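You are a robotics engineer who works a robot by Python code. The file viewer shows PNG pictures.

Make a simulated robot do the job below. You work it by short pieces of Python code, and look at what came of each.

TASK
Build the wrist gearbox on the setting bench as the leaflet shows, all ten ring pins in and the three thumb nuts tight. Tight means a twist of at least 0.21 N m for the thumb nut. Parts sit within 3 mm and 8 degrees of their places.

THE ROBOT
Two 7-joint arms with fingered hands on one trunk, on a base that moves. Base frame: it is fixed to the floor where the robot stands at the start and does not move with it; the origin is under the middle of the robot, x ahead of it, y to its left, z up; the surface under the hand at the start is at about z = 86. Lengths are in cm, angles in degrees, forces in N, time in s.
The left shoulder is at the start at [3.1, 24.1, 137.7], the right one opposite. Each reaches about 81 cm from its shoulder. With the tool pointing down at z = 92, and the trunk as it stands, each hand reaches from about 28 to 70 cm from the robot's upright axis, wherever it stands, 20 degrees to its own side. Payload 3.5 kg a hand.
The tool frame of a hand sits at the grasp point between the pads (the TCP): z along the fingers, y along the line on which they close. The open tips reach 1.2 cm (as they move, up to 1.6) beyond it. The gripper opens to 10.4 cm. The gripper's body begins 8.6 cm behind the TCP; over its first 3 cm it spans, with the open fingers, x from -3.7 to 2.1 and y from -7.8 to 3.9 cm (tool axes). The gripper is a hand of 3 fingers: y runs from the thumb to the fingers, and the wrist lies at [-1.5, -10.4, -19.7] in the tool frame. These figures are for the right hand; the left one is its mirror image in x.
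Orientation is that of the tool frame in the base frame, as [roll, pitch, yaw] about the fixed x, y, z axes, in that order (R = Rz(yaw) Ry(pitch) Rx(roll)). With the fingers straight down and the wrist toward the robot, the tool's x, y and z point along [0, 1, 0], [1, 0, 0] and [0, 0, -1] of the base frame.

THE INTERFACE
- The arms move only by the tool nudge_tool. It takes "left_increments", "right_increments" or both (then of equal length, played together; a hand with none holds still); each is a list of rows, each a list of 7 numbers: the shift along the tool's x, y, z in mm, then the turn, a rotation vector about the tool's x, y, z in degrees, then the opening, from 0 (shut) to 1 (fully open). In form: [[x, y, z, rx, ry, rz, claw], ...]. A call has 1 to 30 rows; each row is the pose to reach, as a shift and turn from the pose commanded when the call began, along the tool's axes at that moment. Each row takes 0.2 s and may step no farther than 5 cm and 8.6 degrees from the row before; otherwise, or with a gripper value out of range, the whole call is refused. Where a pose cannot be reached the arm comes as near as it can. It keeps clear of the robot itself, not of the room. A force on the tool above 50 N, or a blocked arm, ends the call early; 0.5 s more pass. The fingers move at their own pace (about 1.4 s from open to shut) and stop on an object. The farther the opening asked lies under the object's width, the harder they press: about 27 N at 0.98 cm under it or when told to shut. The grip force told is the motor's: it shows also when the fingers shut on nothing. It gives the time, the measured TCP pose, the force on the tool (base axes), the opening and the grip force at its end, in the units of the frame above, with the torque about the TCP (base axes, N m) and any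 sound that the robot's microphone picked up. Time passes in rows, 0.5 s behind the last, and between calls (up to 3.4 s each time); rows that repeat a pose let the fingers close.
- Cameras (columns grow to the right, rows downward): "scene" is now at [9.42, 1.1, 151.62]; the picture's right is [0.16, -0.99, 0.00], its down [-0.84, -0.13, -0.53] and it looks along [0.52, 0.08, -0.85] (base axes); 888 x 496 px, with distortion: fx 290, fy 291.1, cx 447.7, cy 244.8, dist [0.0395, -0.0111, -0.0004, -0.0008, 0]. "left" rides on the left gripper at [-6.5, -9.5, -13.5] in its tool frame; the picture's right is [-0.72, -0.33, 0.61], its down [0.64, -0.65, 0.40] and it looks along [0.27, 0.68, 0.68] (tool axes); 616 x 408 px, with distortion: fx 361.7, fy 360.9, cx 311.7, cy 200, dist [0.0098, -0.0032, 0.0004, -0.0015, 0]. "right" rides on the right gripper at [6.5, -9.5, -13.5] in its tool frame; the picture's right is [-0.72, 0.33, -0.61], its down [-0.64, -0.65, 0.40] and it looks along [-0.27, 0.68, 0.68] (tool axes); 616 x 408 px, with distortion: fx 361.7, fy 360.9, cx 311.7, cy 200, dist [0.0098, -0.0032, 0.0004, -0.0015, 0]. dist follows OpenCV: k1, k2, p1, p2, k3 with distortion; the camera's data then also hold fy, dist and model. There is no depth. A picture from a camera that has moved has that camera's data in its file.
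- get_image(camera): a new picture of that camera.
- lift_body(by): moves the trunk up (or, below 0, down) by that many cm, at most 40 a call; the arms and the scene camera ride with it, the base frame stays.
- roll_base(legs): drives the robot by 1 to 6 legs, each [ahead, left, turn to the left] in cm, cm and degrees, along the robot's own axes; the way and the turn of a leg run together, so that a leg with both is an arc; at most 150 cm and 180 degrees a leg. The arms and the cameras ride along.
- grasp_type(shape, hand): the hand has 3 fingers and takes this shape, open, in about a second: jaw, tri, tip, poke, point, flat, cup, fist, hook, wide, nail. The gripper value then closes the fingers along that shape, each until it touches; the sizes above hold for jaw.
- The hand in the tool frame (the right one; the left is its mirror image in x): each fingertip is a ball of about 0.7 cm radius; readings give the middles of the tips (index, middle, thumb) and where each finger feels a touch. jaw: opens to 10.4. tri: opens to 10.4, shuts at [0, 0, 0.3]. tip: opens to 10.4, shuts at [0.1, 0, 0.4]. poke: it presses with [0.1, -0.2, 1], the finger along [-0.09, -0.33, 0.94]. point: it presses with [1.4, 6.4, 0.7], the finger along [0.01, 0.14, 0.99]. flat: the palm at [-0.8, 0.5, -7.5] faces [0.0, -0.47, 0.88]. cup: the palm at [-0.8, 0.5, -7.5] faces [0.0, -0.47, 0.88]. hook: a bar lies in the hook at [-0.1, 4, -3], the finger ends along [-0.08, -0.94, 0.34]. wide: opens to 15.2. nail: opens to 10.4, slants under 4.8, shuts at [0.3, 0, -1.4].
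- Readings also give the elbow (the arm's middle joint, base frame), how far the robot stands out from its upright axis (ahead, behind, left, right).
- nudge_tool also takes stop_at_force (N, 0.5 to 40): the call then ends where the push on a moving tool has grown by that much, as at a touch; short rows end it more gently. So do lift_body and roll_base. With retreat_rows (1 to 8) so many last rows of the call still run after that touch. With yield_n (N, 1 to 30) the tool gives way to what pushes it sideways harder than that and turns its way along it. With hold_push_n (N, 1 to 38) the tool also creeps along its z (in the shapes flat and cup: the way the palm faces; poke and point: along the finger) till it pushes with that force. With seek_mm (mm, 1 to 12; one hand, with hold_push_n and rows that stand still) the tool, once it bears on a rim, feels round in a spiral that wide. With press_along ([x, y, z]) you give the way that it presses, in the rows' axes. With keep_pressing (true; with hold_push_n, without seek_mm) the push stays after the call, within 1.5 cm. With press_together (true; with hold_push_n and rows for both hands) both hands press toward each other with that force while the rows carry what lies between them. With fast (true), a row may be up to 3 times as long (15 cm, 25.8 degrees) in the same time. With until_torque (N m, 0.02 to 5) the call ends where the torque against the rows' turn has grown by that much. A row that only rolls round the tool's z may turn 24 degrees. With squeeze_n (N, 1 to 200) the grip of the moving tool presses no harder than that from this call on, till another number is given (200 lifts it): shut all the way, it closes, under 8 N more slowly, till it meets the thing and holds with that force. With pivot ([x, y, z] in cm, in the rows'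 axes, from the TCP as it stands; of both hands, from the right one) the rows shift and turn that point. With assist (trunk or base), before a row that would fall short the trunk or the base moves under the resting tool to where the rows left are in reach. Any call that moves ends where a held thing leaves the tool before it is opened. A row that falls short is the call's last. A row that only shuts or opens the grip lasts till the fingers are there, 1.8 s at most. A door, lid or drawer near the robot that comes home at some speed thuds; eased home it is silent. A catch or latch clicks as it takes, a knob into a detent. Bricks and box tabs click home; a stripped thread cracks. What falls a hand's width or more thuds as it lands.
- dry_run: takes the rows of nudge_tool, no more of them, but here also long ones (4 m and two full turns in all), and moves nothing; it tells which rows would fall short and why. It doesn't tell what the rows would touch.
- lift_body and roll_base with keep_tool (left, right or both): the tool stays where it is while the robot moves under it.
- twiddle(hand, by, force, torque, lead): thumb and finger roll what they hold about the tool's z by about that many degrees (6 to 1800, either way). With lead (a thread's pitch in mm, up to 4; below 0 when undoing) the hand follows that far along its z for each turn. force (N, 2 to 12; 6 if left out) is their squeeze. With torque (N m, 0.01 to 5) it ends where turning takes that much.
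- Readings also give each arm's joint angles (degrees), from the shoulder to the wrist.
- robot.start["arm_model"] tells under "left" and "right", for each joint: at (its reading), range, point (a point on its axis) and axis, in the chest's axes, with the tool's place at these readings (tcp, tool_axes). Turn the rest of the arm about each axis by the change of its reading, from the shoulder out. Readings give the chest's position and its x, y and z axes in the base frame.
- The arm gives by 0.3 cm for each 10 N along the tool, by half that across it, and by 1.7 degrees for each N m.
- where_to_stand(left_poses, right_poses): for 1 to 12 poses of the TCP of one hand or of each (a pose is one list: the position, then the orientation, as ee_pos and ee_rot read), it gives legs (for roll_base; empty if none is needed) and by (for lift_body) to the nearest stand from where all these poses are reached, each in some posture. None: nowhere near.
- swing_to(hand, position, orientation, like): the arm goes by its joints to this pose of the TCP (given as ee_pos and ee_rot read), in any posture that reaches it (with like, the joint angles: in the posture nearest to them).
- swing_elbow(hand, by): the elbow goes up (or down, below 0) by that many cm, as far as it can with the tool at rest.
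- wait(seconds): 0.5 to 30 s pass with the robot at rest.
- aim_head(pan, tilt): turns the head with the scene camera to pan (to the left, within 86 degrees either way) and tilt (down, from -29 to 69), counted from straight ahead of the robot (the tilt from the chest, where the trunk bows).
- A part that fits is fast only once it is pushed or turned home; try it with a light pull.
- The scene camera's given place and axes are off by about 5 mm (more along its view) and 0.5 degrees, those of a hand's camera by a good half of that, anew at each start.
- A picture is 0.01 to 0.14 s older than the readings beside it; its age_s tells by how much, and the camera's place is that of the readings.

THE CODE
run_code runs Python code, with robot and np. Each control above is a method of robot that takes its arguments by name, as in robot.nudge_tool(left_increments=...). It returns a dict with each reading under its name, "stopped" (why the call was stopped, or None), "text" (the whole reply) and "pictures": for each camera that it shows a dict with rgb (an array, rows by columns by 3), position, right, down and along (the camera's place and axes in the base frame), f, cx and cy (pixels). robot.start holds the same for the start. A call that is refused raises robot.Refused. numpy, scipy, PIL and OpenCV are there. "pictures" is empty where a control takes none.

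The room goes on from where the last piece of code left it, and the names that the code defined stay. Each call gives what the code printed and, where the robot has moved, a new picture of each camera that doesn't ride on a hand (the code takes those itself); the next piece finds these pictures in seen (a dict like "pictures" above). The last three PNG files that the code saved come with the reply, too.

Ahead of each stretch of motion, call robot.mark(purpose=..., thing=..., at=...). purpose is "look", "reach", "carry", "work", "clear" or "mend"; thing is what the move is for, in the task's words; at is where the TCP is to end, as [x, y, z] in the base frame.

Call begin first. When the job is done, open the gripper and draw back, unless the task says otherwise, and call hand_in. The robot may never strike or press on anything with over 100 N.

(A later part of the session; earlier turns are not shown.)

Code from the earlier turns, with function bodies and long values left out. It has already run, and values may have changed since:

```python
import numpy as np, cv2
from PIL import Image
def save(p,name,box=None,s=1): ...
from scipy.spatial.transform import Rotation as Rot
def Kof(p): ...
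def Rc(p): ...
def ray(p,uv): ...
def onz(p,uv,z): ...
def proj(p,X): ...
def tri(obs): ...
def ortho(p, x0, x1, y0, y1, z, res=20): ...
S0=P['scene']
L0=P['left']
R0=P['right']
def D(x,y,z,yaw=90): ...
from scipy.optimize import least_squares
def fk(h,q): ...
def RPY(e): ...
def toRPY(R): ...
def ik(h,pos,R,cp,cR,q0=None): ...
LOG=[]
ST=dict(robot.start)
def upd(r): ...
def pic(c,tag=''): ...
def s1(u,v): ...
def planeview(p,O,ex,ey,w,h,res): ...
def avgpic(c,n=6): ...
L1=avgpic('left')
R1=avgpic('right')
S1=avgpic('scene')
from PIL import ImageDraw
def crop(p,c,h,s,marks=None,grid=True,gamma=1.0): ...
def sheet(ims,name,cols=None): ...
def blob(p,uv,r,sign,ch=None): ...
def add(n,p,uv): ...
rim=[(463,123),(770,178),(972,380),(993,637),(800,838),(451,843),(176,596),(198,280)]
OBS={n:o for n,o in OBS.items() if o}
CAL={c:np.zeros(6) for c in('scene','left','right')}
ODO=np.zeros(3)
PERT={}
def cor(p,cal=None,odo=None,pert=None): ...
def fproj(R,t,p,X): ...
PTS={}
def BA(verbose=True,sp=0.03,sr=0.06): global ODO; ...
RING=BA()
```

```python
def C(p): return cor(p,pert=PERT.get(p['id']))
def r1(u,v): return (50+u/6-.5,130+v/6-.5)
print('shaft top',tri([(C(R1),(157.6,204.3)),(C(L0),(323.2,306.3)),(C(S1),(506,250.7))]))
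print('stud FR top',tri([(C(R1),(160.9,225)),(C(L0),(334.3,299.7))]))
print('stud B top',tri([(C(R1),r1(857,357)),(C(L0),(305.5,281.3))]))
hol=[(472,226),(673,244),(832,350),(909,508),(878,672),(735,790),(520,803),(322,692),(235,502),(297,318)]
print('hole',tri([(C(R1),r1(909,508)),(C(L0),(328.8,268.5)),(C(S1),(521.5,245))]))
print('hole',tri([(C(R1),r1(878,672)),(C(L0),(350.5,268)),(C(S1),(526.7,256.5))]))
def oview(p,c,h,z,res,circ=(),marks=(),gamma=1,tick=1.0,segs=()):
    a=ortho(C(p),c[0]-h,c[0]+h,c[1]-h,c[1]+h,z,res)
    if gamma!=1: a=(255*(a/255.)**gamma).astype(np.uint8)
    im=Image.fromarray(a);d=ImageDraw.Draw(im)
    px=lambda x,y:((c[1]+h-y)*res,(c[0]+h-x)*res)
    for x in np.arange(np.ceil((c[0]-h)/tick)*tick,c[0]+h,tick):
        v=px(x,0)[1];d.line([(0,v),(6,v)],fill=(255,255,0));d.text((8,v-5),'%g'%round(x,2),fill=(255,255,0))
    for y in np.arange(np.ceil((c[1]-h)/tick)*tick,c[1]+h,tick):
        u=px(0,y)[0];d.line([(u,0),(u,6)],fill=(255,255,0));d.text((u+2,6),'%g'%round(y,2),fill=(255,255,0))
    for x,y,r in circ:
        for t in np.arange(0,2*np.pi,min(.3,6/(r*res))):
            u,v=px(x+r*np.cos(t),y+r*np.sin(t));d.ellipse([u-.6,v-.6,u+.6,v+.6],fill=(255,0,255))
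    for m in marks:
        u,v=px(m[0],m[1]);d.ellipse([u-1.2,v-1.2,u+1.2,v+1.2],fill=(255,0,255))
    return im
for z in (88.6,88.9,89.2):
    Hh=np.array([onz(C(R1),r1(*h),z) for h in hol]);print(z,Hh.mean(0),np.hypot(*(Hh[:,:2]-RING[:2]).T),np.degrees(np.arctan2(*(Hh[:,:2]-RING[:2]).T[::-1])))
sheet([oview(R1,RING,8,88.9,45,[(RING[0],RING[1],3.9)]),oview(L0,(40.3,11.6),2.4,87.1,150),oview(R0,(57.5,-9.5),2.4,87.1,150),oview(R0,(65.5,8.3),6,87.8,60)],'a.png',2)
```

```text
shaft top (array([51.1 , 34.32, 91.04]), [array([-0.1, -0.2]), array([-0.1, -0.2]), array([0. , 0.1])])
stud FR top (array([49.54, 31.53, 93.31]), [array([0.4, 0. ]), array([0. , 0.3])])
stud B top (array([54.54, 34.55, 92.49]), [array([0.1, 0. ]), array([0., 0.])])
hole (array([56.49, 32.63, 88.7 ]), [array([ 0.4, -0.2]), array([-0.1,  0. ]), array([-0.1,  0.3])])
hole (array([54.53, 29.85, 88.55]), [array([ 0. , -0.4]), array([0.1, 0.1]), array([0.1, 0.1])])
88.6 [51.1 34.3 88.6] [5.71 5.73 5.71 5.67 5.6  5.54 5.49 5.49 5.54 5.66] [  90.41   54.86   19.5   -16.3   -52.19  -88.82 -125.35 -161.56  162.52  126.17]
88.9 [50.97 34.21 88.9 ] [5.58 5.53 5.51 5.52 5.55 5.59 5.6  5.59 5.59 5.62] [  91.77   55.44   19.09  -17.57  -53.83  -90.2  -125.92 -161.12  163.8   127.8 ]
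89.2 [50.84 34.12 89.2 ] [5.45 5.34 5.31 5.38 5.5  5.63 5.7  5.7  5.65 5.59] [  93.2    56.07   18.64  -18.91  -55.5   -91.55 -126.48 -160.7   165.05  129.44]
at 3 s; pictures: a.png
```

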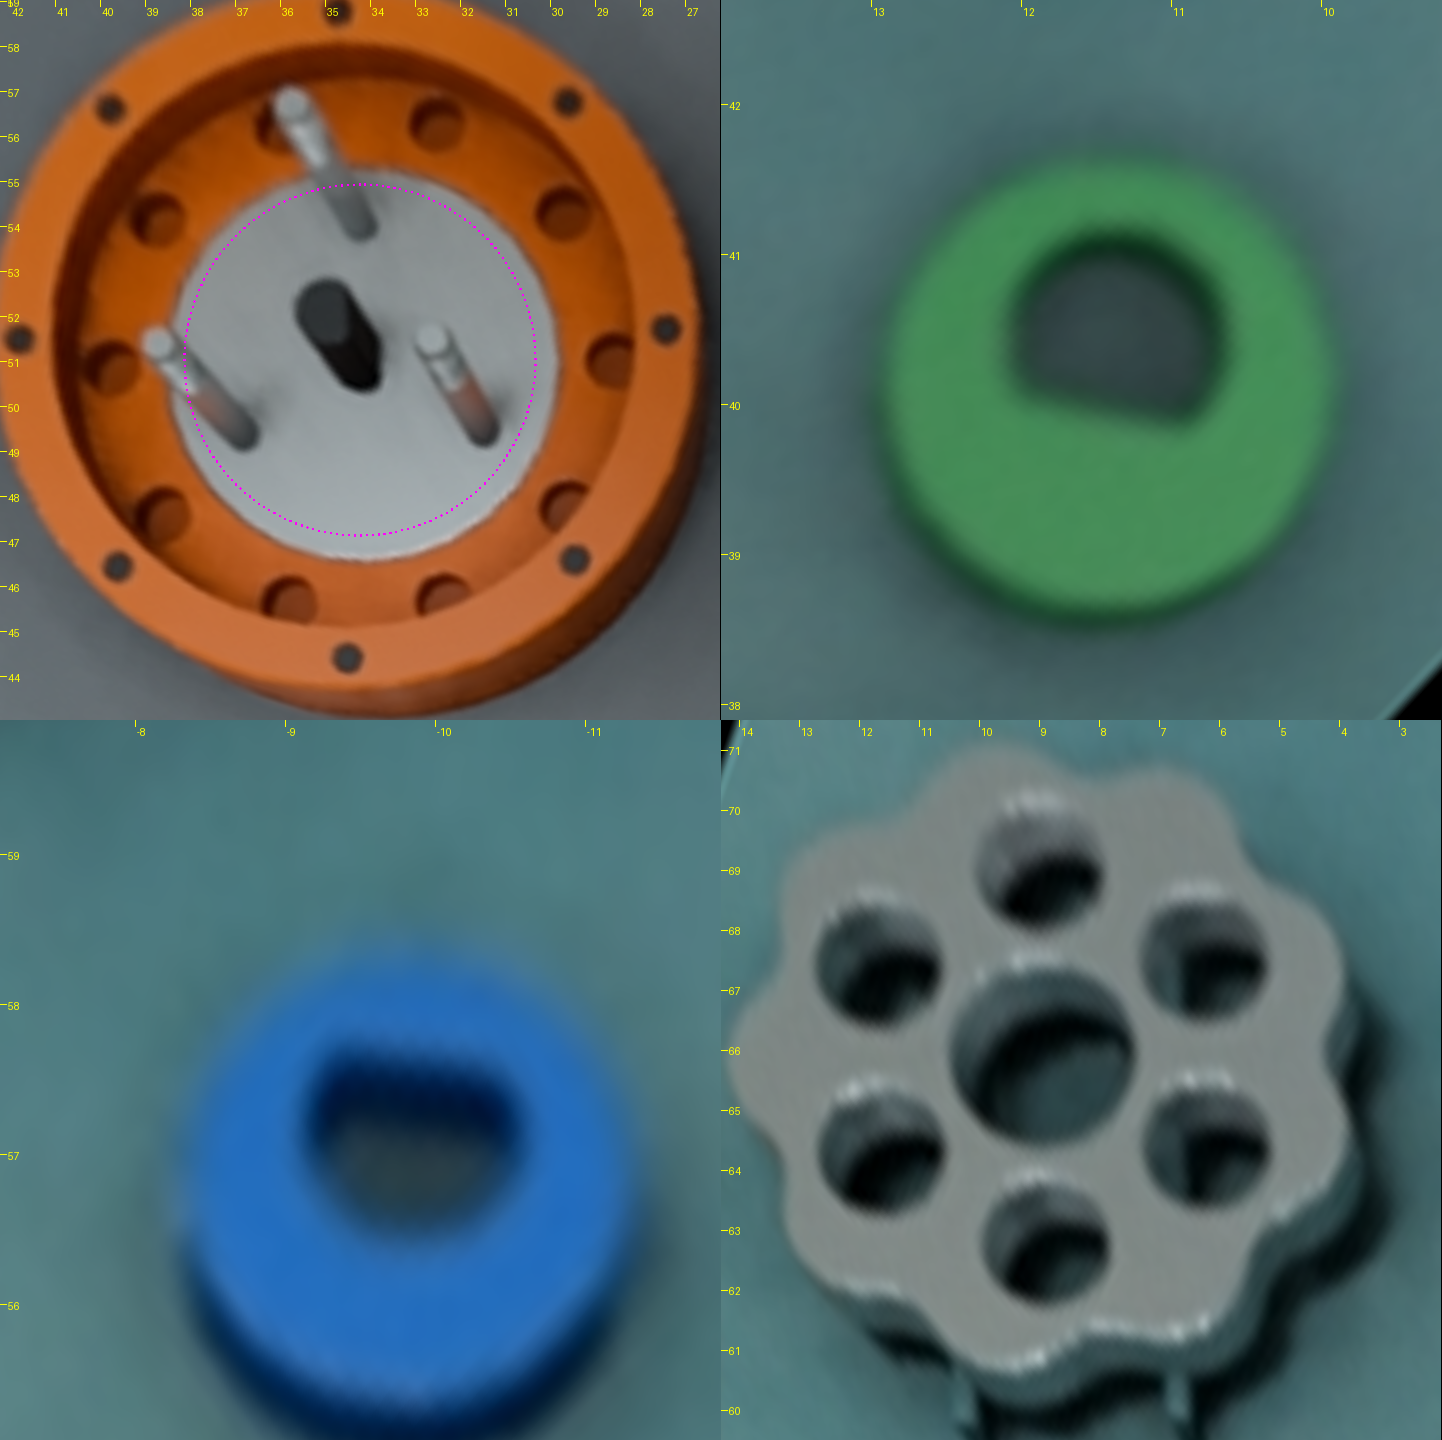

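```python
robot.mark(purpose="reach",thing="green cam",at=[40.2,11.5,87.5])
r=upd(robot.grasp_type(shape="tip",hand="right"))
print(r['text'])
R2=avgpic('right',3);S2=avgpic('scene',3)
save(R2,'r.png',None,2);save(S2,'s.png',(520,160,680,310),6)
```

```text
time: 3.7
left_ee_pos: [28.96, 55.05, 113.55]
left_ee_rot: [-180.0, -0.1, 120.6]
left_ft_force: [-0.5, -1.0, 0.5]
left_torque: [-0.02, -0.03, 0.0]
left_width: 10.36
left_finger_force: 0.1
left_shape: jaw
left_fingertips: [[-0.62, 5.7, 0.22], [1.1, 5.88, 0.43], [-0.02, -5.88, 0.24]]
left_joint angles: [21.2, 21.1, -13.2, 137.3, 16.8, -113.6, 26.5]
left_elbow: [1.24, 53.43, 111.85]
right_ee_pos: [46.2, 22.47, 112.3]
right_ee_rot: [-180.0, -0.1, 120.6]
right_ft_force: [0.9, -0.3, 0.0]
right_torque: [0.02, 0.0, 0.02]
right_width: 10.29
right_finger_force: 0.1
right_shape: tip
right_fingertips: [[0.2, 5.85, 0.24], [-0.93, -0.32, -4.2], [-0.02, -5.92, 0.19]]
right_joint angles: [14.1, -4.4, -15.9, 138.2, -11.5, -114.8, 7.9]
right_elbow: [26.85, 4.61, 109.05]
trunk travel left (down, up): [-47.2, 28.2]
robot x, y, heading: [5.81, 16.24, 30.5]
stands out: [47.3, 24.0, 40.8, 29.7]
chest position: [6.68, 16.88, 137.66]
chest axes: [[0.86, 0.5093, -0.0311], [-0.5095, 0.8604, -0.0001], [0.0267, 0.0159, 0.9995]]
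head pan, tilt: [9.0, 58.1]
at 4 s; pictures: scene, r.png, s.png
```

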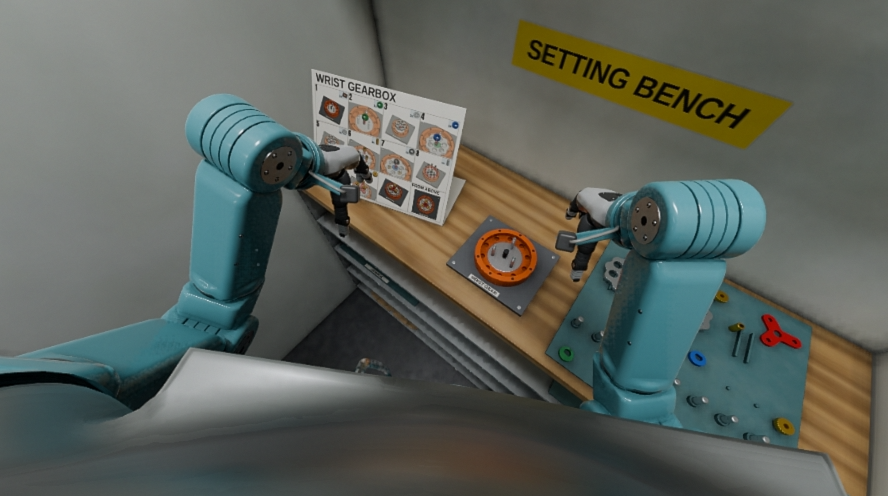

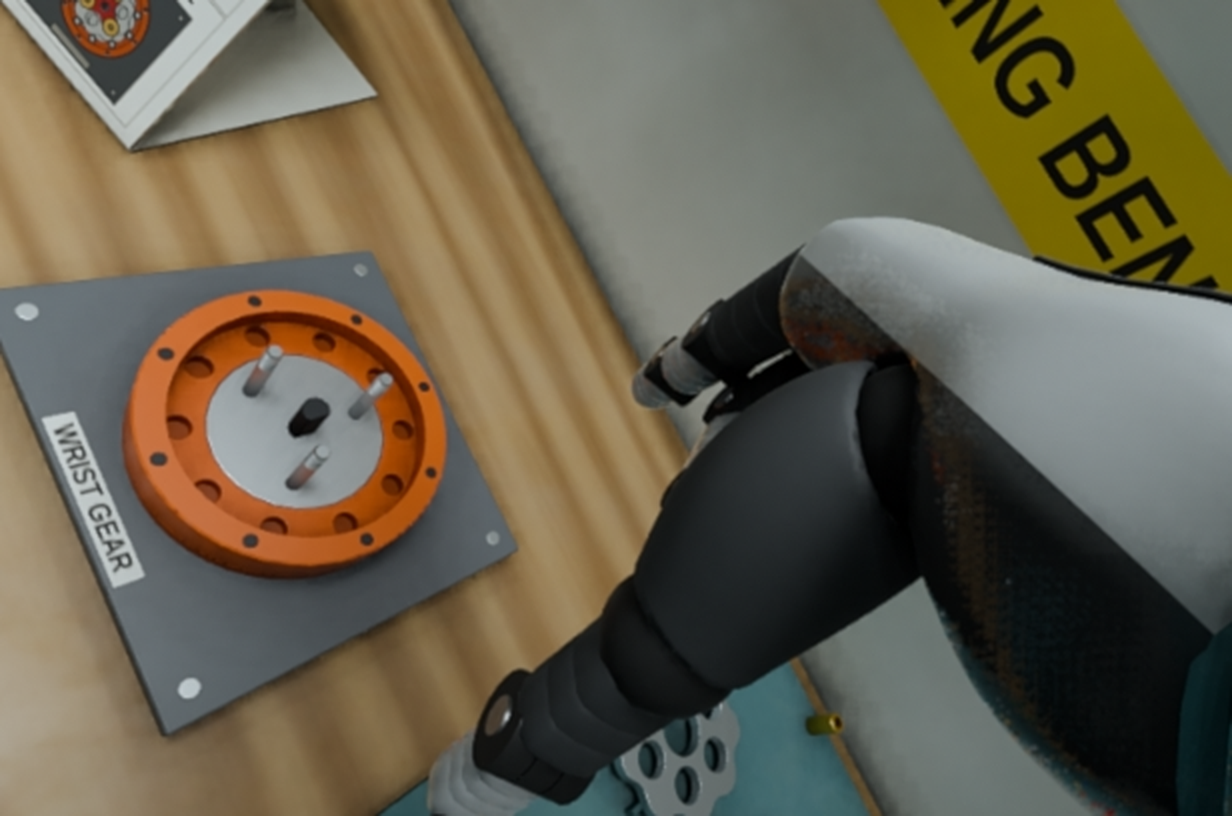

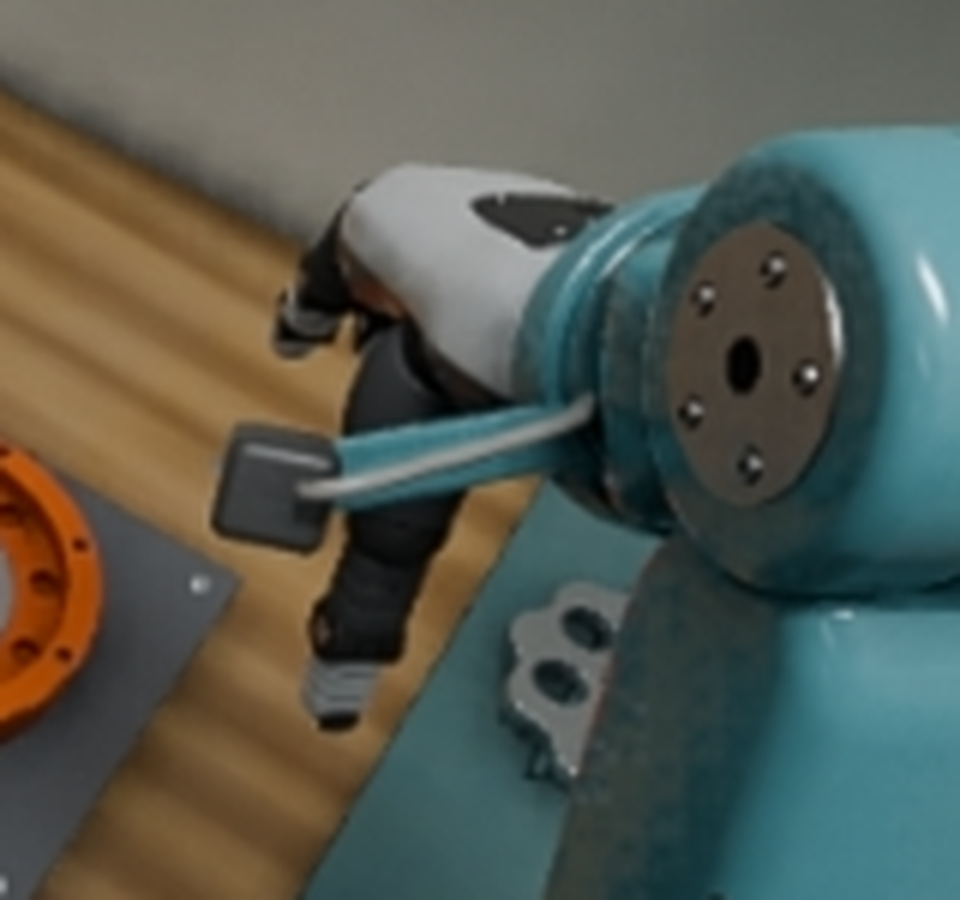

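```python
def cur(h='right'): return np.array(ST[h+'_ee_pos'],float),RPY(ST[h+'_ee_rot'])
def Y(yaw): return RPY([180,0,yaw])
def yawof(R): return np.degrees(np.arctan2(R[1,0],R[0,0]))%360
GRIP={'right':1.0,'left':1.0}
def plan(wps,op=None,h='right',v=4.2,w=7.8,blend=3.0,opspan=(0,1),start=None,minrows=1,ease=True):
    """wps: list of (pos,R or yaw or None). Smooth path -> absolute poses per row"""
    p0,R0_=cur(h) if start is None else start
    Ps=[p0];Rs=[R0_]
    for p,R in wps:
        Ps.append(np.array(p,float));Rs.append(Rs[-1] if R is None else (Y(R) if np.isscalar(R) else R))
    # unwrapped rotation vectors about base axes, relative to the start
    rv=[np.zeros(3)]
    for a,b in zip(Rs[:-1],Rs[1:]):
        d=Rot.from_matrix(b@R0_.T).as_rotvec();n=np.linalg.norm(d)
        if n>1e-6:
            alt=d*(n-2*np.pi)/n
            if np.linalg.norm(alt-rv[-1])<np.linalg.norm(d-rv[-1]): d=alt
        rv.append(d)
    Q=np.c_[np.array(Ps),np.degrees(rv)]
    pts=[Q[0]]
    for i in range(1,len(Q)-1):
        la=np.linalg.norm((Q[i]-Q[i-1])[:3])+1e-6;lb=np.linalg.norm((Q[i+1]-Q[i])[:3])+1e-6
        a=Q[i]+(Q[i-1]-Q[i])*min(.5,blend/la);b=Q[i]+(Q[i+1]-Q[i])*min(.5,blend/lb)
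        for t in np.linspace(0,1,12): pts.append((1-t)**2*a+2*t*(1-t)*Q[i]+t*t*b)
    pts.append(Q[-1]);pts=np.array(pts);d=np.diff(pts,axis=0)
    c=np.r_[0,np.cumsum(np.maximum(np.linalg.norm(d[:,:3],axis=1)/v,np.linalg.norm(d[:,3:],axis=1)/w)+1e-9)]
    n=max(minrows,int(np.ceil(c[-1])))
    wts=np.ones(n)
    if ease and c[-1]>1:
        n=max(minrows,int(np.ceil(c[-1]+1.35)));wts=np.ones(n);wts[0]=.55;wts[-1]=.35
        if n>2: wts[-2]=.75
    s=np.cumsum(wts)/wts.sum()*c[-1]
    out=np.array([np.interp(s,c,pts[:,k]) for k in range(6)]).T
    g0=GRIP[h];g1=g0 if op is None else op
    fr=np.clip(((np.arange(n)+1)/n-opspan[0])/(opspan[1]-opspan[0]),0,1)
    rows=[]
    for o,f in zip(out,fr):
        Rr=Rot.from_rotvec(np.radians(o[3:])).as_matrix()@R0_
        rows.append([*(R0_.T@(o[:3]-p0)*10),*np.degrees(Rot.from_matrix(R0_.T@Rr).as_rotvec()),g0+(g1-g0)*f])
    return [[float(x) for x in r] for r in rows]
def brief(r,h='right'):
    print('t',r['time'],'pos',r[h+'_ee_pos'],'rot',r[h+'_ee_rot'],'F',r[h+'_ft_force'],'T',r[h+'_torque'],'w',r[h+'_width'],'grip',r[h+'_finger_force'],'\n  tips',r[h+'_fingertips'],'q',r[h+'_joint angles'],'STOP' if r['stopped'] else '',r['stopped'] or '')
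    ks=('time','left_','right_ee','right_ft_force:','right_torque','right_width','right_finger_force','right_shape','right_fingertips','right_joint','right_elbow','trunk travel','robot x','stands out','chest','head pan')
    for l in r['text'].split('\n'):
        if not l.startswith(ks): print('  |',l)
def run(rows,h='right',quiet=False,**kw):
    r=upd(robot.nudge_tool(**{h+'_increments':rows},**kw));GRIP[h]=rows[-1][6]
    if not quiet or r['stopped']: brief(r,h)
    return r
def dry(rows,h='right'):
    t=robot.dry_run(**{h+'_increments':rows})['text'];print(len(rows),'rows;',t);return t
def go(wps,op=None,h='right',kw={},check=True,**k):
    rows=plan(wps,op,h,**k)
    if check:
        t=robot.dry_run(**{h+'_increments':rows})['text']
        if 'would fall short' in t: print('NOT RUN',t);return None
    return run(rows,h,**kw)
dry(plan([((51,34,89.7),183)]))
dry(plan([((51,34,89.7),205)]))
rows=plan([((42,14,97),88),((40.15,11.45,92.5),81)],op=.42);dry(rows)
r=go([((42,14,97),88),((40.15,11.45,92.5),81)],op=.42)
R3=avgpic('right',3);save(R3,'r.png',None,2)
```

```text
10 rows; every row is in reach
right fingertips at the last pose, as now bent (base frame): [[50.6, 39.7, 89.3], [51.9, 33.7, 93.9], [51.3, 28.1, 89.5]]
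13 rows; every row is in reach
right fingertips at the last pose, as now bent (base frame): [[48.5, 39.2, 89.3], [52.0, 34.1, 93.9], [53.5, 28.6, 89.5]]
7 rows; every row is in reach
right fingertips at the last pose, as now bent (base frame): [[45.9, 10.6, 92.2], [39.7, 10.6, 96.7], [34.3, 12.3, 92.3]]
t 5.6 pos [40.15, 11.74, 92.62] rot [-179.9, 0.0, 81.0] F [-0.3, 0.0, -0.7] T [-0.05, 0.0, -0.01] w 4.78 grip 0.1 
  tips [[0.04, 3.13, 0.33], [-0.91, -0.34, -4.7], [-0.01, -3.21, 0.24]] q [-21.4, 12.2, -25.5, 127.9, -33.5, -86.6, 65.2]  
  | right joints allow a turn about the tool's z of: [20.0, -340.0]
at 6 s; pictures: scene, r.png
```

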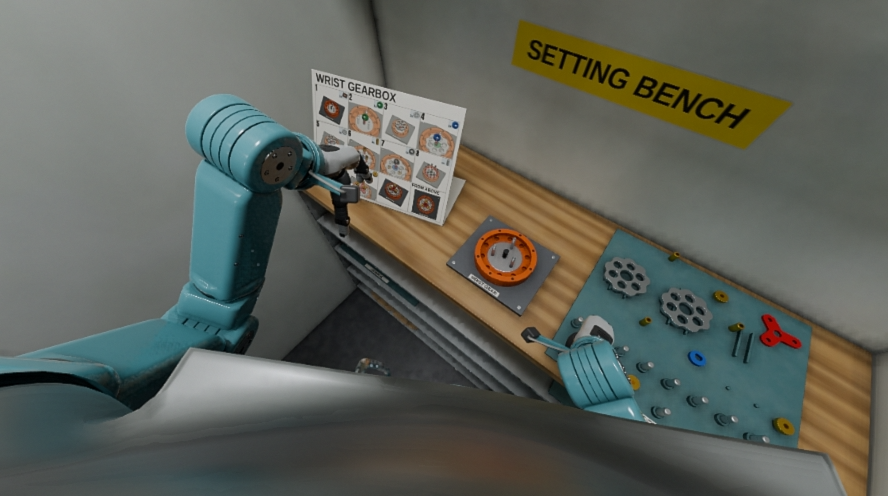

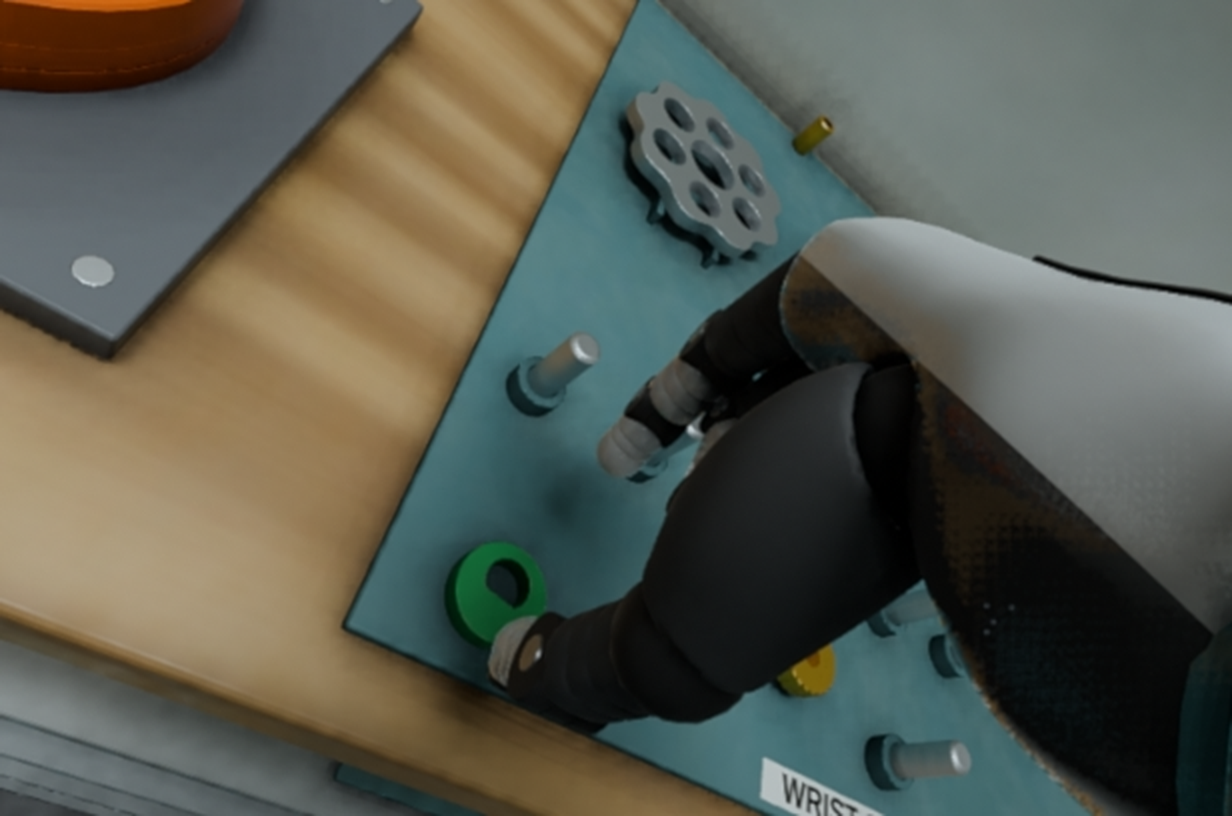

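```python
g=robot.get_image(camera='right');print(g['text'],g['taken'])
def c2t(p,h='right'):
    Rt=RPY(p['st'][h+'_ee_rot']);t=np.array(p['st'][h+'_ee_pos'])
    return Rt.T@Rc(p),Rt.T@(np.array(p['position'])-t)
for p in (R0,R1,R2,R3):
    a,b=c2t(p);print(np.round(a.T.ravel(),4).tolist(),b)
print(R3['position'],g['pictures']['right']['position'])
```

```text
taken 
[-0.7189, 0.3262, -0.6138, -0.6408, -0.6533, 0.4033, -0.2694, 0.6832, 0.6787] [  6.62  -9.34 -13.66]
[-0.7178, 0.3262, -0.6151, -0.6422, -0.6515, 0.404, -0.2689, 0.685, 0.6772] [  6.66  -9.45 -13.49]
[-0.7178, 0.3258, -0.6153, -0.6423, -0.6511, 0.4044, -0.2689, 0.6855, 0.6766] [  6.66  -9.46 -13.49]
[-0.7201, 0.3257, -0.6127, -0.6399, -0.6532, 0.4047, -0.2684, 0.6835, 0.6788] [  6.4   -9.54 -13.48]
[ 31.75  19.55 106.12] [ 31.75  19.55 106.12]
at 6 s; pictures: none, as the robot has not moved
```

```python
TCt=np.array([6.5,-9.5,-13.5]);TCR=Rot.from_matrix([c2t(p)[0] for p in (R0,R1,R2,R3)]).mean().as_matrix()
def toolof(p):
    R=Rc(p)@TCR.T;return np.array(p['position'])-R@TCt,R
def cur(h='right'):
    if h=='right': return toolof(robot.get_image(camera='right')['pictures']['right'])
    return np.array(ST[h+'_ee_pos'],float),RPY(ST[h+'_ee_rot'])
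print(cur()[0],toRPY(cur()[1]))
add('sFR',R3,blob(R3,(46,135),14,1))
print(proj(C(R3),[PTS[n] for n in('sFR','p0','p9')]),OBS['sFR'][R3['id']])
S3=avgpic('scene',4)
sheet([crop(R3,(285,185),35,10,proj(C(R3),PTS['p0'])),crop(R3,(460,380),35,10,proj(C(R3),PTS['p9'])),crop(R3,(248,297),35,10),oview(R3,(40.2,11.5),2.33,87.1,150)],'a.png',2)
```

```text
[40.08 11.66 92.58] [-179.86   -0.1    80.94]
[[ 44.57 135.63]
 [291.11 173.42]
 [478.01 376.79]] [ 45.56 135.76]
at 6 s; pictures: a.png
```

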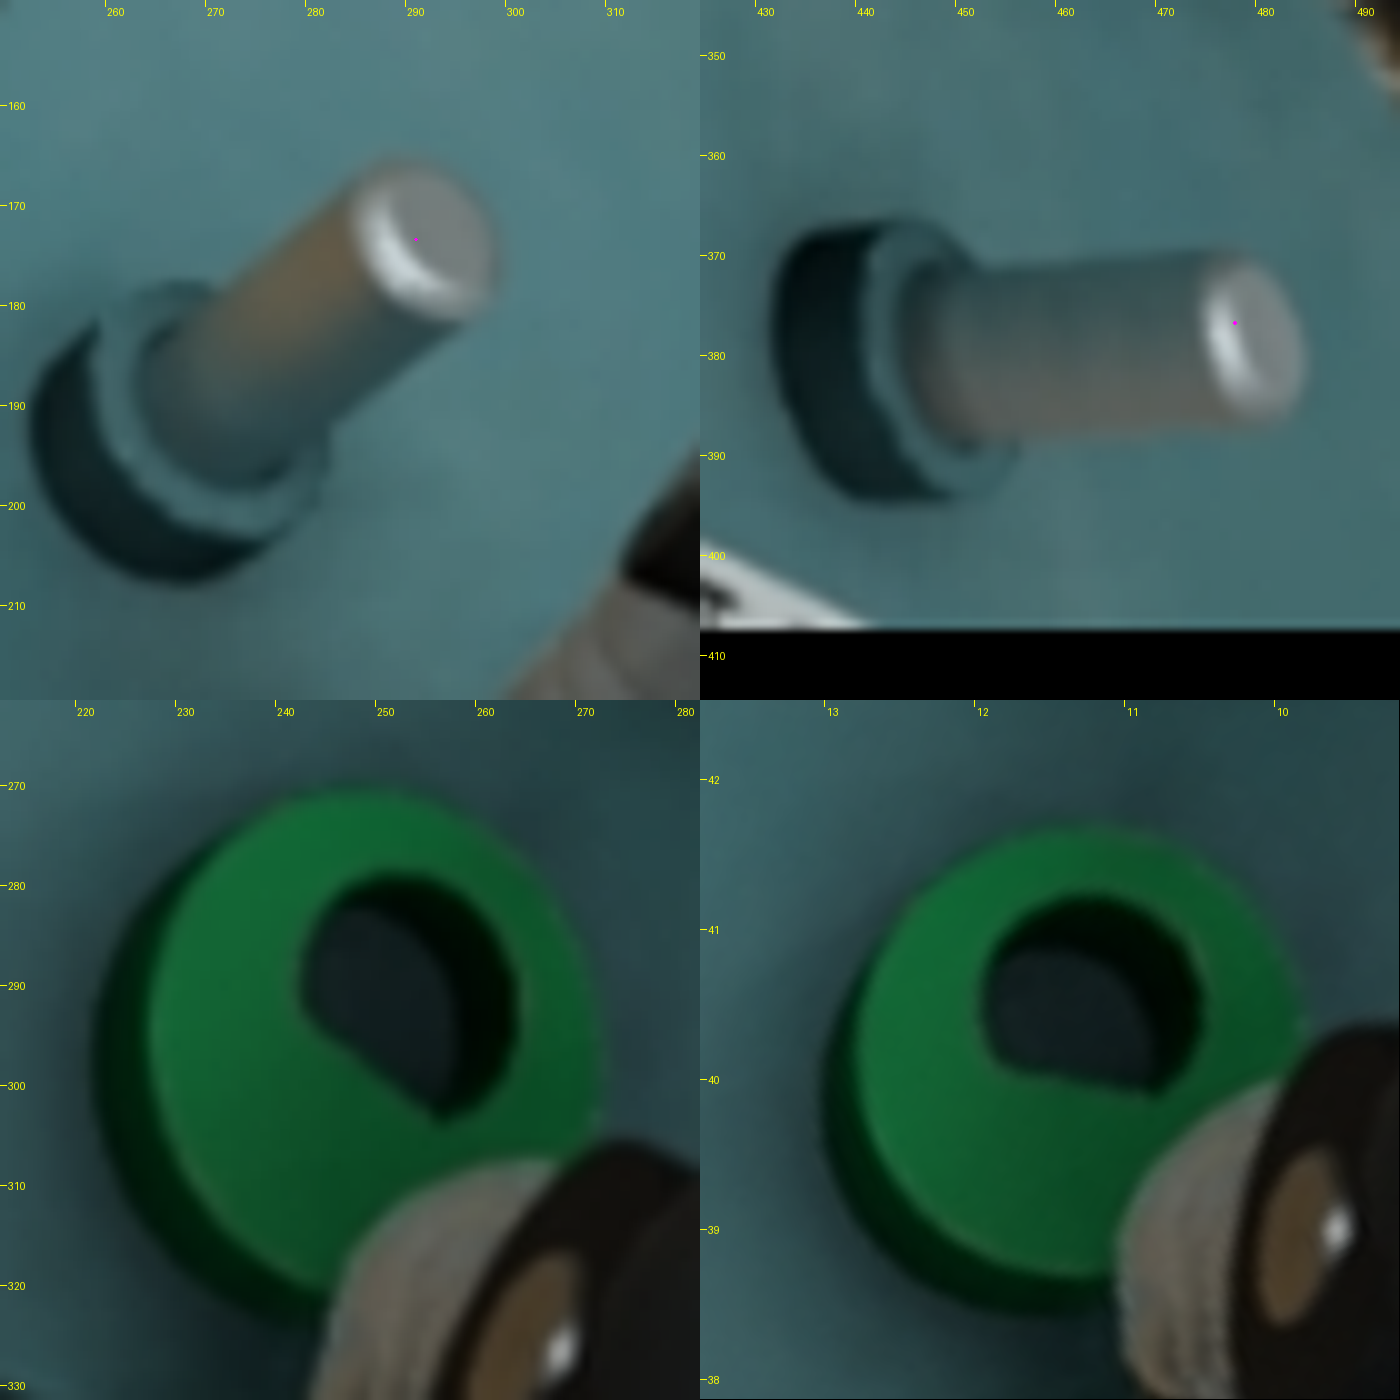

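```python
from scipy.ndimage import map_coordinates,gaussian_filter,gaussian_filter1d
def pj(q,X): return fproj(Rc(q),np.array(q['position']),q,np.array(X,float).reshape(-1,3))
def samp(img,uv): return np.stack([map_coordinates(img[...,k],[uv[...,1],uv[...,0]],order=1,mode='nearest') for k in range(3)],-1)
def edgefit(views,model,x0,free,rng=(4,2.5,1.5),minc=6,prior=None,ret=False):
    """views: corrected pics. model(x,q)-> list of (N x3 pts, N x3 tangent-offset pts). colour-gradient edges."""
    x=np.array(x0,float);free=list(free)
    imgs=[np.sqrt(q['rgb'].astype(float))*16 for q in views]
    for R_ in rng:
        data=[]
        for q,img in zip(views,imgs):
            A,B=model(x,q);a=pj(q,A);b=pj(q,B);t=b-a;t/=np.linalg.norm(t,axis=1)[:,None];n=np.c_[-t[:,1],t[:,0]]
            s=np.arange(-R_-1,R_+1.01,.125)
            pr=sum(samp(img,a[:,None]+n[:,None]*s[None,:,None]+t[:,None]*k) for k in(-.7,0,.7))/3
            g=np.linalg.norm(gaussian_filter1d(pr,5,axis=1,order=1,mode='nearest'),axis=2)*8
            g2=g*(np.abs(s)<=R_);k=g2.argmax(1);pk=g2.max(1)
            ok=(pk>minc)&(np.abs(s[k])<R_-.1)&(a[:,0]>2)&(a[:,1]>2)&(a[:,0]<img.shape[1]-3)&(a[:,1]<img.shape[0]-3)
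            if 'mask' in q: ok&=~q['mask'][np.clip(a[:,1].astype(int),0,img.shape[0]-1),np.clip(a[:,0].astype(int),0,img.shape[1]-1)]
            data.append((a+n*s[k][:,None],n,ok))
        def f(z):
            xx=x.copy();xx[free]=z;r=[]
            for q,(e,n,ok) in zip(views,data): r.append(((pj(q,model(xx,q)[0])-e)*n).sum(1)[ok])
            if prior: r.append(np.array([(xx[i]-m)/sd*.3 for i,(m,sd) in prior.items()]))
            return np.concatenate(r)
        sol=least_squares(f,x[free],loss='cauchy',f_scale=.3);x[free]=sol.x
    res=f(sol.x);info='n=%d inl=%.2f med=%.2f'%(len(res),(np.abs(res)<.5).mean(),np.median(np.abs(res)))
    return x,info
def arc(c,r,z,a0=0,a1=360,n=48):
    t=np.radians(np.linspace(a0,a1,n,endpoint=False)+(a1-a0)/n/2)
    f=lambda t:np.c_[c[0]+r*np.cos(t),c[1]+r*np.sin(t),np.full(len(t),z)]
    return f(t),f(t+.01)
def seg(a,b,n=10):
    t=np.linspace(.1,.9,n)[:,None];a=np.array(a,float);b=np.array(b,float)
    return a+(b-a)*t,a+(b-a)*(t+.01)
def cat(*L): return np.vstack([l[0] for l in L]),np.vstack([l[1] for l in L])
def azim(q,c): return np.degrees(np.arctan2(q['position'][1]-c[1],q['position'][0]-c[0]))
def u2(a): return np.array([np.cos(np.radians(a)),np.sin(np.radians(a))])
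def cam_model(x,q,bottom=True):
    # cx,cy,ztop,flat normal angle,R,ecc(along flat normal: centre minus hole),r hole,flat dist,thickness
    c=x[:2];z=x[2];d=u2(x[3]);h=c-d*x[5];t=u2(x[3]+90);half=np.degrees(np.arccos(np.clip(x[7]/x[6],-1,1)));L=np.sqrt(max(x[6]**2-x[7]**2,1e-4))
    parts=[arc(c,x[4],z,n=60),arc(h,x[6],z,x[3]+half+5,x[3]+355-half,28),seg([*(h+d*x[7]-t*L),z],[*(h+d*x[7]+t*L),z],16)]
    if bottom: a=azim(q,c);parts.append(arc(c,x[4],z-x[8],a-60,a+60,20))
    return cat(*parts)
def show(q,model,x,h=35,s=10,gamma=1):
    a=pj(q,model(x,q)[0]);return crop(q,a.mean(0),h,s,a,gamma=gamma)
add('p0',R3,(292.0,173.3));add('p9',R3,(479.7,378.2))
RING=BA()
xg,inf=edgefit([C(R3)],cam_model,[40.2,11.3,87.1,170,1.5,.3,.73,.5,.65],[0,1,3,4,5,6,7,8]);print(xg,inf)
xg2,inf=edgefit([C(R3),C(L0)],cam_model,xg,range(9));print(xg2,inf)
sheet([show(C(R3),cam_model,xg2),show(C(L0),cam_model,xg2)],'a.png')
```

```text
CAL {'scene': array([ 0.71,  0.56,  0.32, -0.29, -0.  ,  0.12]), 'left': array([-0.13,  0.21, -0.16, -0.05,  0.01, -0.12]), 'right': array([ 0.16, -0.26, -0.02,  0.04,  0.21, -0.03])} ODO [-0.14  0.14  0.1 ] 
sd right [0.17 0.16 0.16 0.19 0.16 0.21] 
ring [50.9  34.2  90.29  6.93 90.87] [0.2  0.13 0.33 0.04 0.21] z [87.25 90.24]
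0 scene 18 rms 0.14 max 0.43 [-0.03  0.01 -0.02 -0.   -0.01 -0.  ]
1 left 9 rms 0.08 max 0.18 [ 0.    0.01 -0.   -0.    0.   -0.  ]
2 right 7 rms 0.07 max 0.15 [ 0.02 -0.02  0.01  0.    0.01  0.  ]
6 left 4 rms 0.10 max 0.17 [-0.   -0.01  0.    0.    0.    0.  ]
7 right 12 rms 0.07 max 0.28 [-0.02  0.01 -0.01 -0.   -0.01 -0.  ]
8 scene 10 rms 0.26 max 0.85 [ 0.04 -0.    0.01 -0.    0.01 -0.  ]
11 right 3 rms 0.07 max 0.12 [ 0.    0.    0.01  0.    0.   -0.  ]
[ 40.1   11.36  87.1  167.03   1.48   0.33   0.74   0.49   0.  ] n=112 inl=0.94 med=0.13
[ 39.98  11.48  87.38 167.89   1.46   0.31   0.73   0.48   0.02] n=238 inl=0.95 med=0.13
at 6 s; pictures: a.png
```

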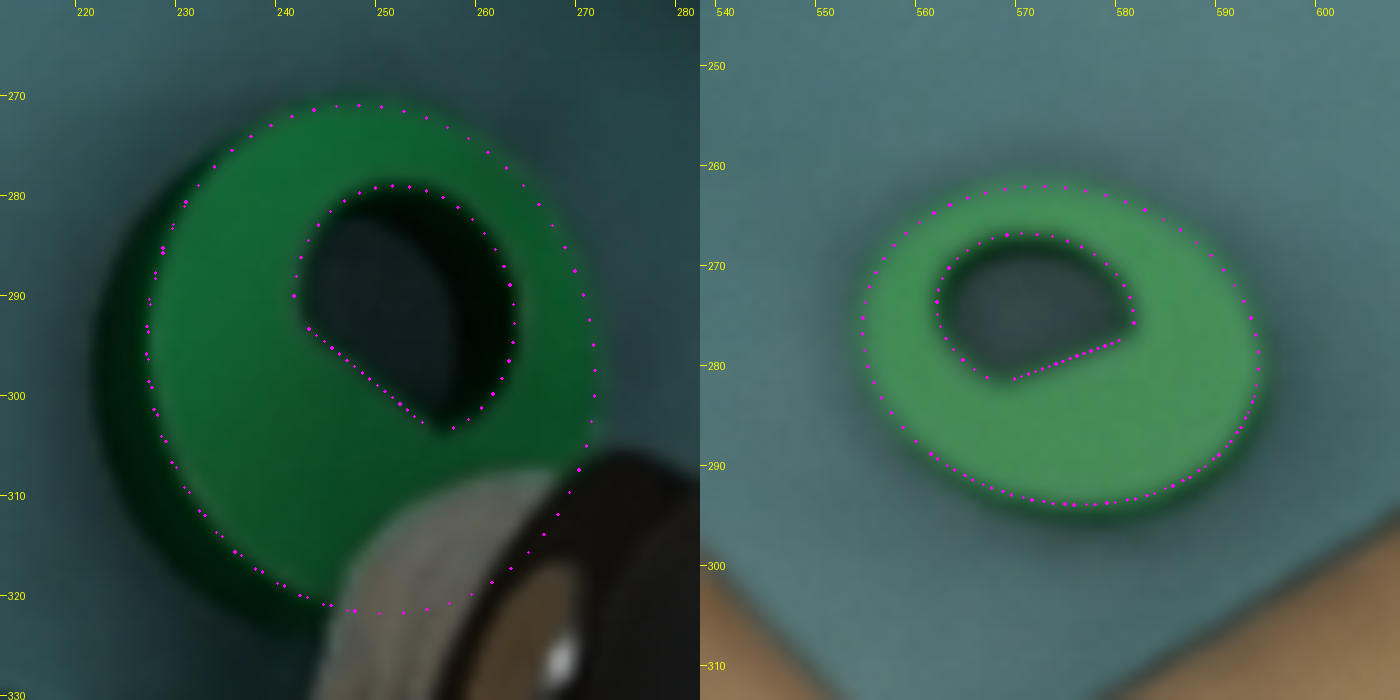

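```python
print(onz(C(R3),[(172,313),(240,343)],86.5))
robot.mark(purpose="reach",thing="green cam",at=[40.05,11.42,87.5])
r=go([((40.05,11.42,88.6),81)],op=.365,v=2.5)
print(cur()[0])
p,R=cur()
r=go([((40.05,11.42,87.0),81)],v=.2,ease=False,kw=dict(stop_at_force=2.5))
print(cur()[0],toRPY(cur()[1]))
R4=avgpic('right',3);save(R4,'r.png',(150,150,450,400),4)
```

```text
[[37.58 14.93 86.5 ]
 [37.63 10.75 86.5 ]]
t 6.7 pos [40.21, 11.14, 88.53] rot [179.8, 0.3, 81.1] F [0.1, -0.4, -0.2] T [0.02, -0.01, 0.0] w 3.9 grip 0.0 
  tips [[0.1, 2.6, 0.36], [-0.91, -0.34, -4.7], [-0.02, -2.68, 0.25]] q [-21.8, 13.1, -25.8, 119.9, -34.2, -79.8, 70.5]  
  | right joints allow a turn about the tool's z of: [30.0, -330.0]
[40.16 11.3  88.39]
t 8.4 pos [40.19, 11.17, 88.01] rot [179.5, 0.2, 81.0] F [-0.3, -0.4, 2.6] T [0.01, -0.03, -0.02] w 3.75 grip 0.0 
  tips [[-0.01, 2.59, 0.38], [-0.91, -0.34, -4.7], [-0.02, -2.68, 0.25]] q [-22.1, 13.1, -25.8, 118.9, -34.6, -78.6, 71.3] STOP stopped in row 6 (right hand): the force on the tool changed by as much as was asked; the commanded pose now lies on the row's line, as far along as the tool got
  | right_touch: [[0.31, 2.79, 1.19], -, -]
  | right joints allow a turn about the tool's z of: [30.0, -330.0]
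  | stopped in row 6 (right hand): the force on the tool changed by as much as was asked; the commanded pose now lies on the row's line, as far along as the tool got
[40.17 11.2  88.08] [179.64  -0.08  81.12]
at 8 s; pictures: scene, r.png
```

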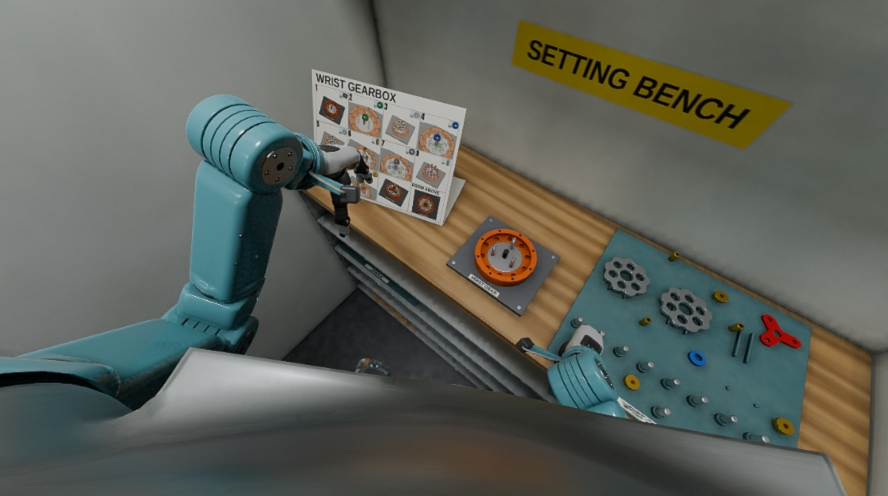

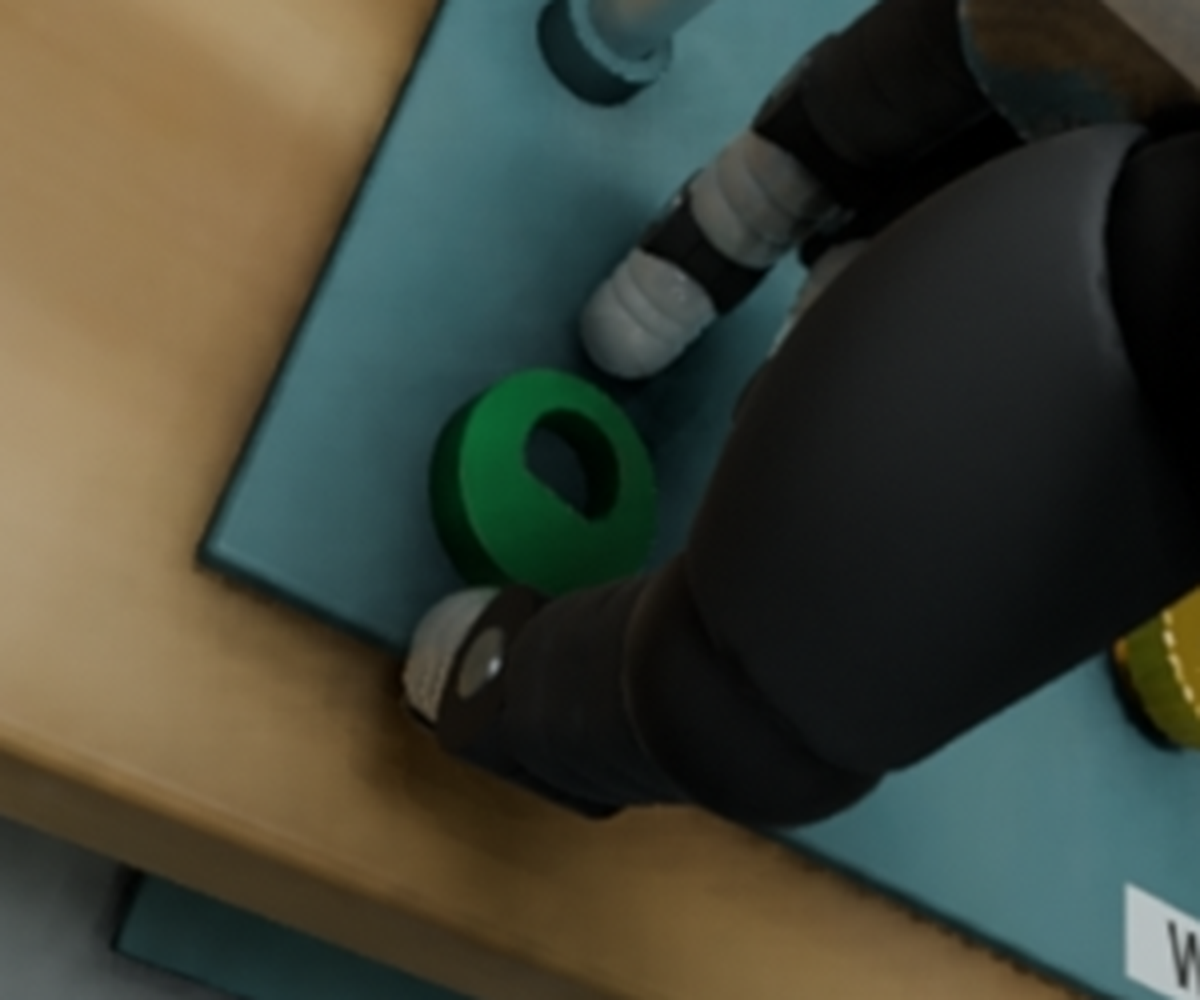

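```python
print(proj(C(R4),[PTS[n] for n in('sFR','p0','p9')]))
def cam_top(x,q): return cam_model(x,q,False)
for z in (87.3,87.6):
    x=xg2.copy();x[2]=z;x[:2]=onz(C(R4),(289,272),z)[:2]
    a,inf=edgefit([C(R4)],cam_top,x,[0,1,3,4,5,6,7],rng=(5,3,1.5));print(a,inf)
    x[:2]=onz(C(R3),(249.5,296),z)[:2]
    b,inf=edgefit([C(R3)],cam_top,x,[0,1,3,4,5,6,7],rng=(5,3,1.5));print(b,inf)
t,Rt=toolof(R4)
tips=np.array(ST['right_fingertips'])@Rt.T+t;print(tips)
ball=lambda q,c,r=.7:(lambda d:(lambda e1:np.array([c+r*(np.cos(t)*e1+np.sin(t)*np.cross(d,e1)) for t in np.linspace(0,6.28,30)]))(np.cross(d,[0,0,1])/np.linalg.norm(np.cross(d,[0,0,1]))))((c-q['position'])/np.linalg.norm(c-q['position']))
m=np.vstack([pj(C(R4),ball(C(R4),tips[0])),pj(C(R4),ball(C(R4),tips[2])),pj(C(R4),cam_top(a,C(R4))[0])])
sheet([crop(R4,(285,280),70,6,m,gamma=.7),crop(R4,(120,100),105,4,proj(C(R4),PTS['sFR']))],'a.png')
```

```text
[[ 44.88  70.62]
 [331.6  133.01]
 [540.13 372.78]]
[ 40.21  11.33  87.3  169.11   1.49   0.3    0.72   0.48   0.02] n=96 inl=0.88 med=0.15
[ 40.01  11.45  87.3  167.18   1.47   0.33   0.73   0.49   0.02] n=94 inl=0.91 med=0.13
[ 40.02  11.49  87.6  169.15   1.46   0.29   0.71   0.47   0.02] n=96 inl=0.84 med=0.15
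[ 39.87  11.57  87.6  167.3    1.44   0.33   0.71   0.48   0.02] n=92 inl=0.93 med=0.14
[[42.73 10.79 87.72]
 [39.66 10.35 92.78]
 [37.52 11.59 87.81]]
at 8 s; pictures: a.png
```

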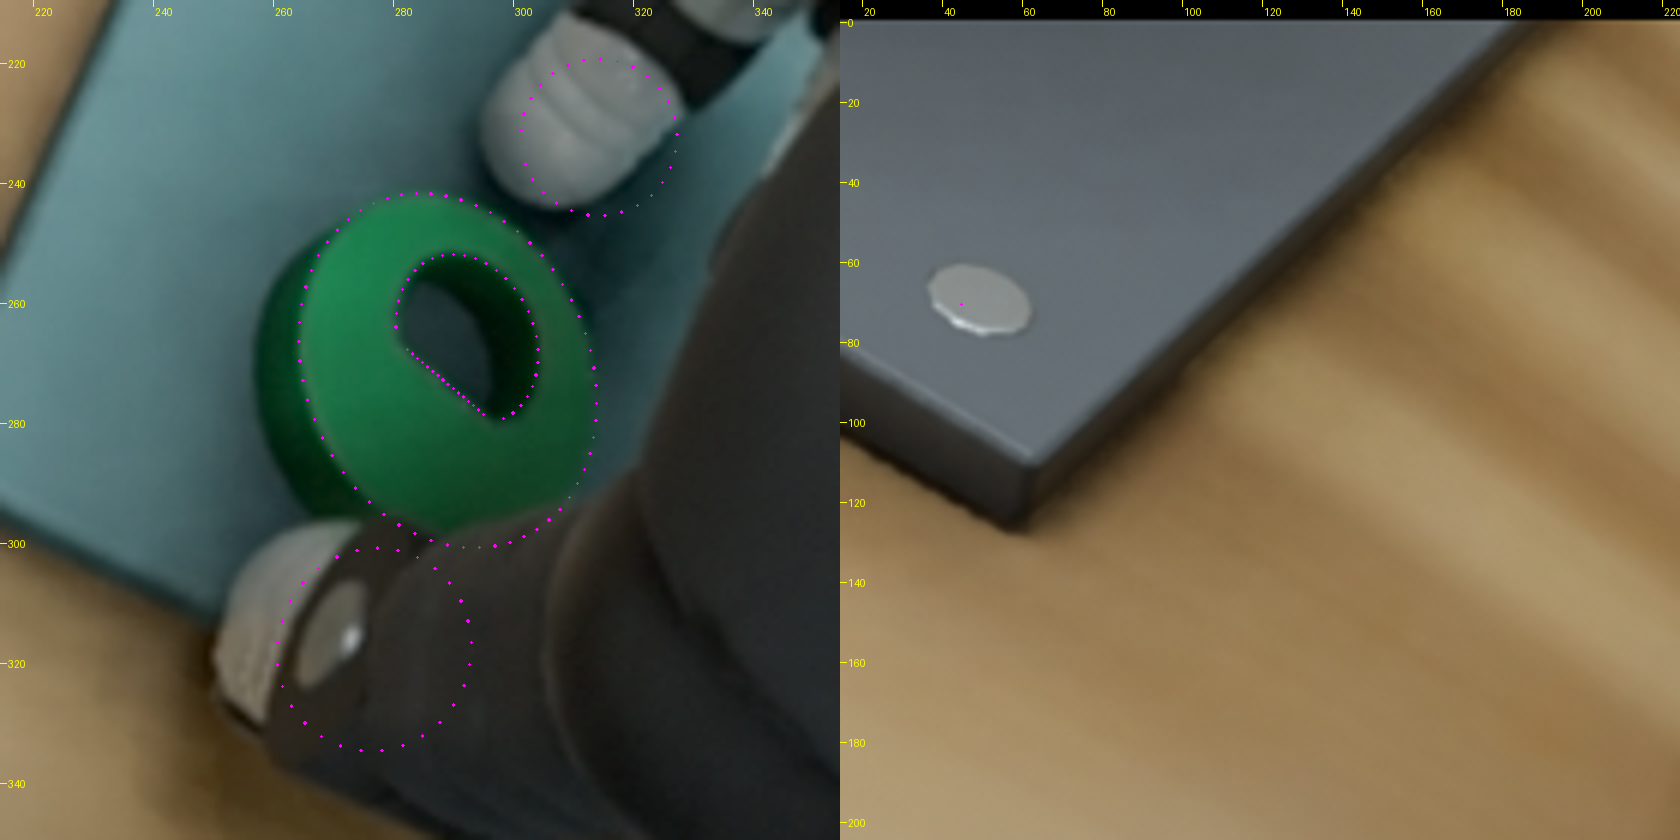

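```python
r=run([[0,0,0,0,0,0,0.0]],squeeze_n=10)
R5=avgpic('right',3);print(toolof(R5)[0])
sheet([crop(R4,(285,280),70,6,gamma=.7),crop(R5,(285,280),70,6,gamma=.7)],'a.png')
```

```text
t 9.5 pos [40.21, 11.2, 88.01] rot [179.6, 0.1, 81.0] F [0.1, 0.2, 3.2] T [-0.02, 0.02, 0.03] w 2.63 grip 9.4 
  tips [[0.04, 1.79, 0.39], [-0.96, -0.39, -4.9], [-0.04, -2.09, 0.35]] q [-22.1, 13.1, -25.7, 118.9, -34.5, -78.6, 71.2]  
  | right_mean force: [0.14, -0.29, 2.41]
  | right_touch: [[0.17, 1.36, 0.43], -, [0.05, -1.61, 0.47]]
  | right joints allow a turn about the tool's z of: [30.0, -330.0]
[40.19 11.23 88.07]
at 10 s; pictures: scene, a.png
```

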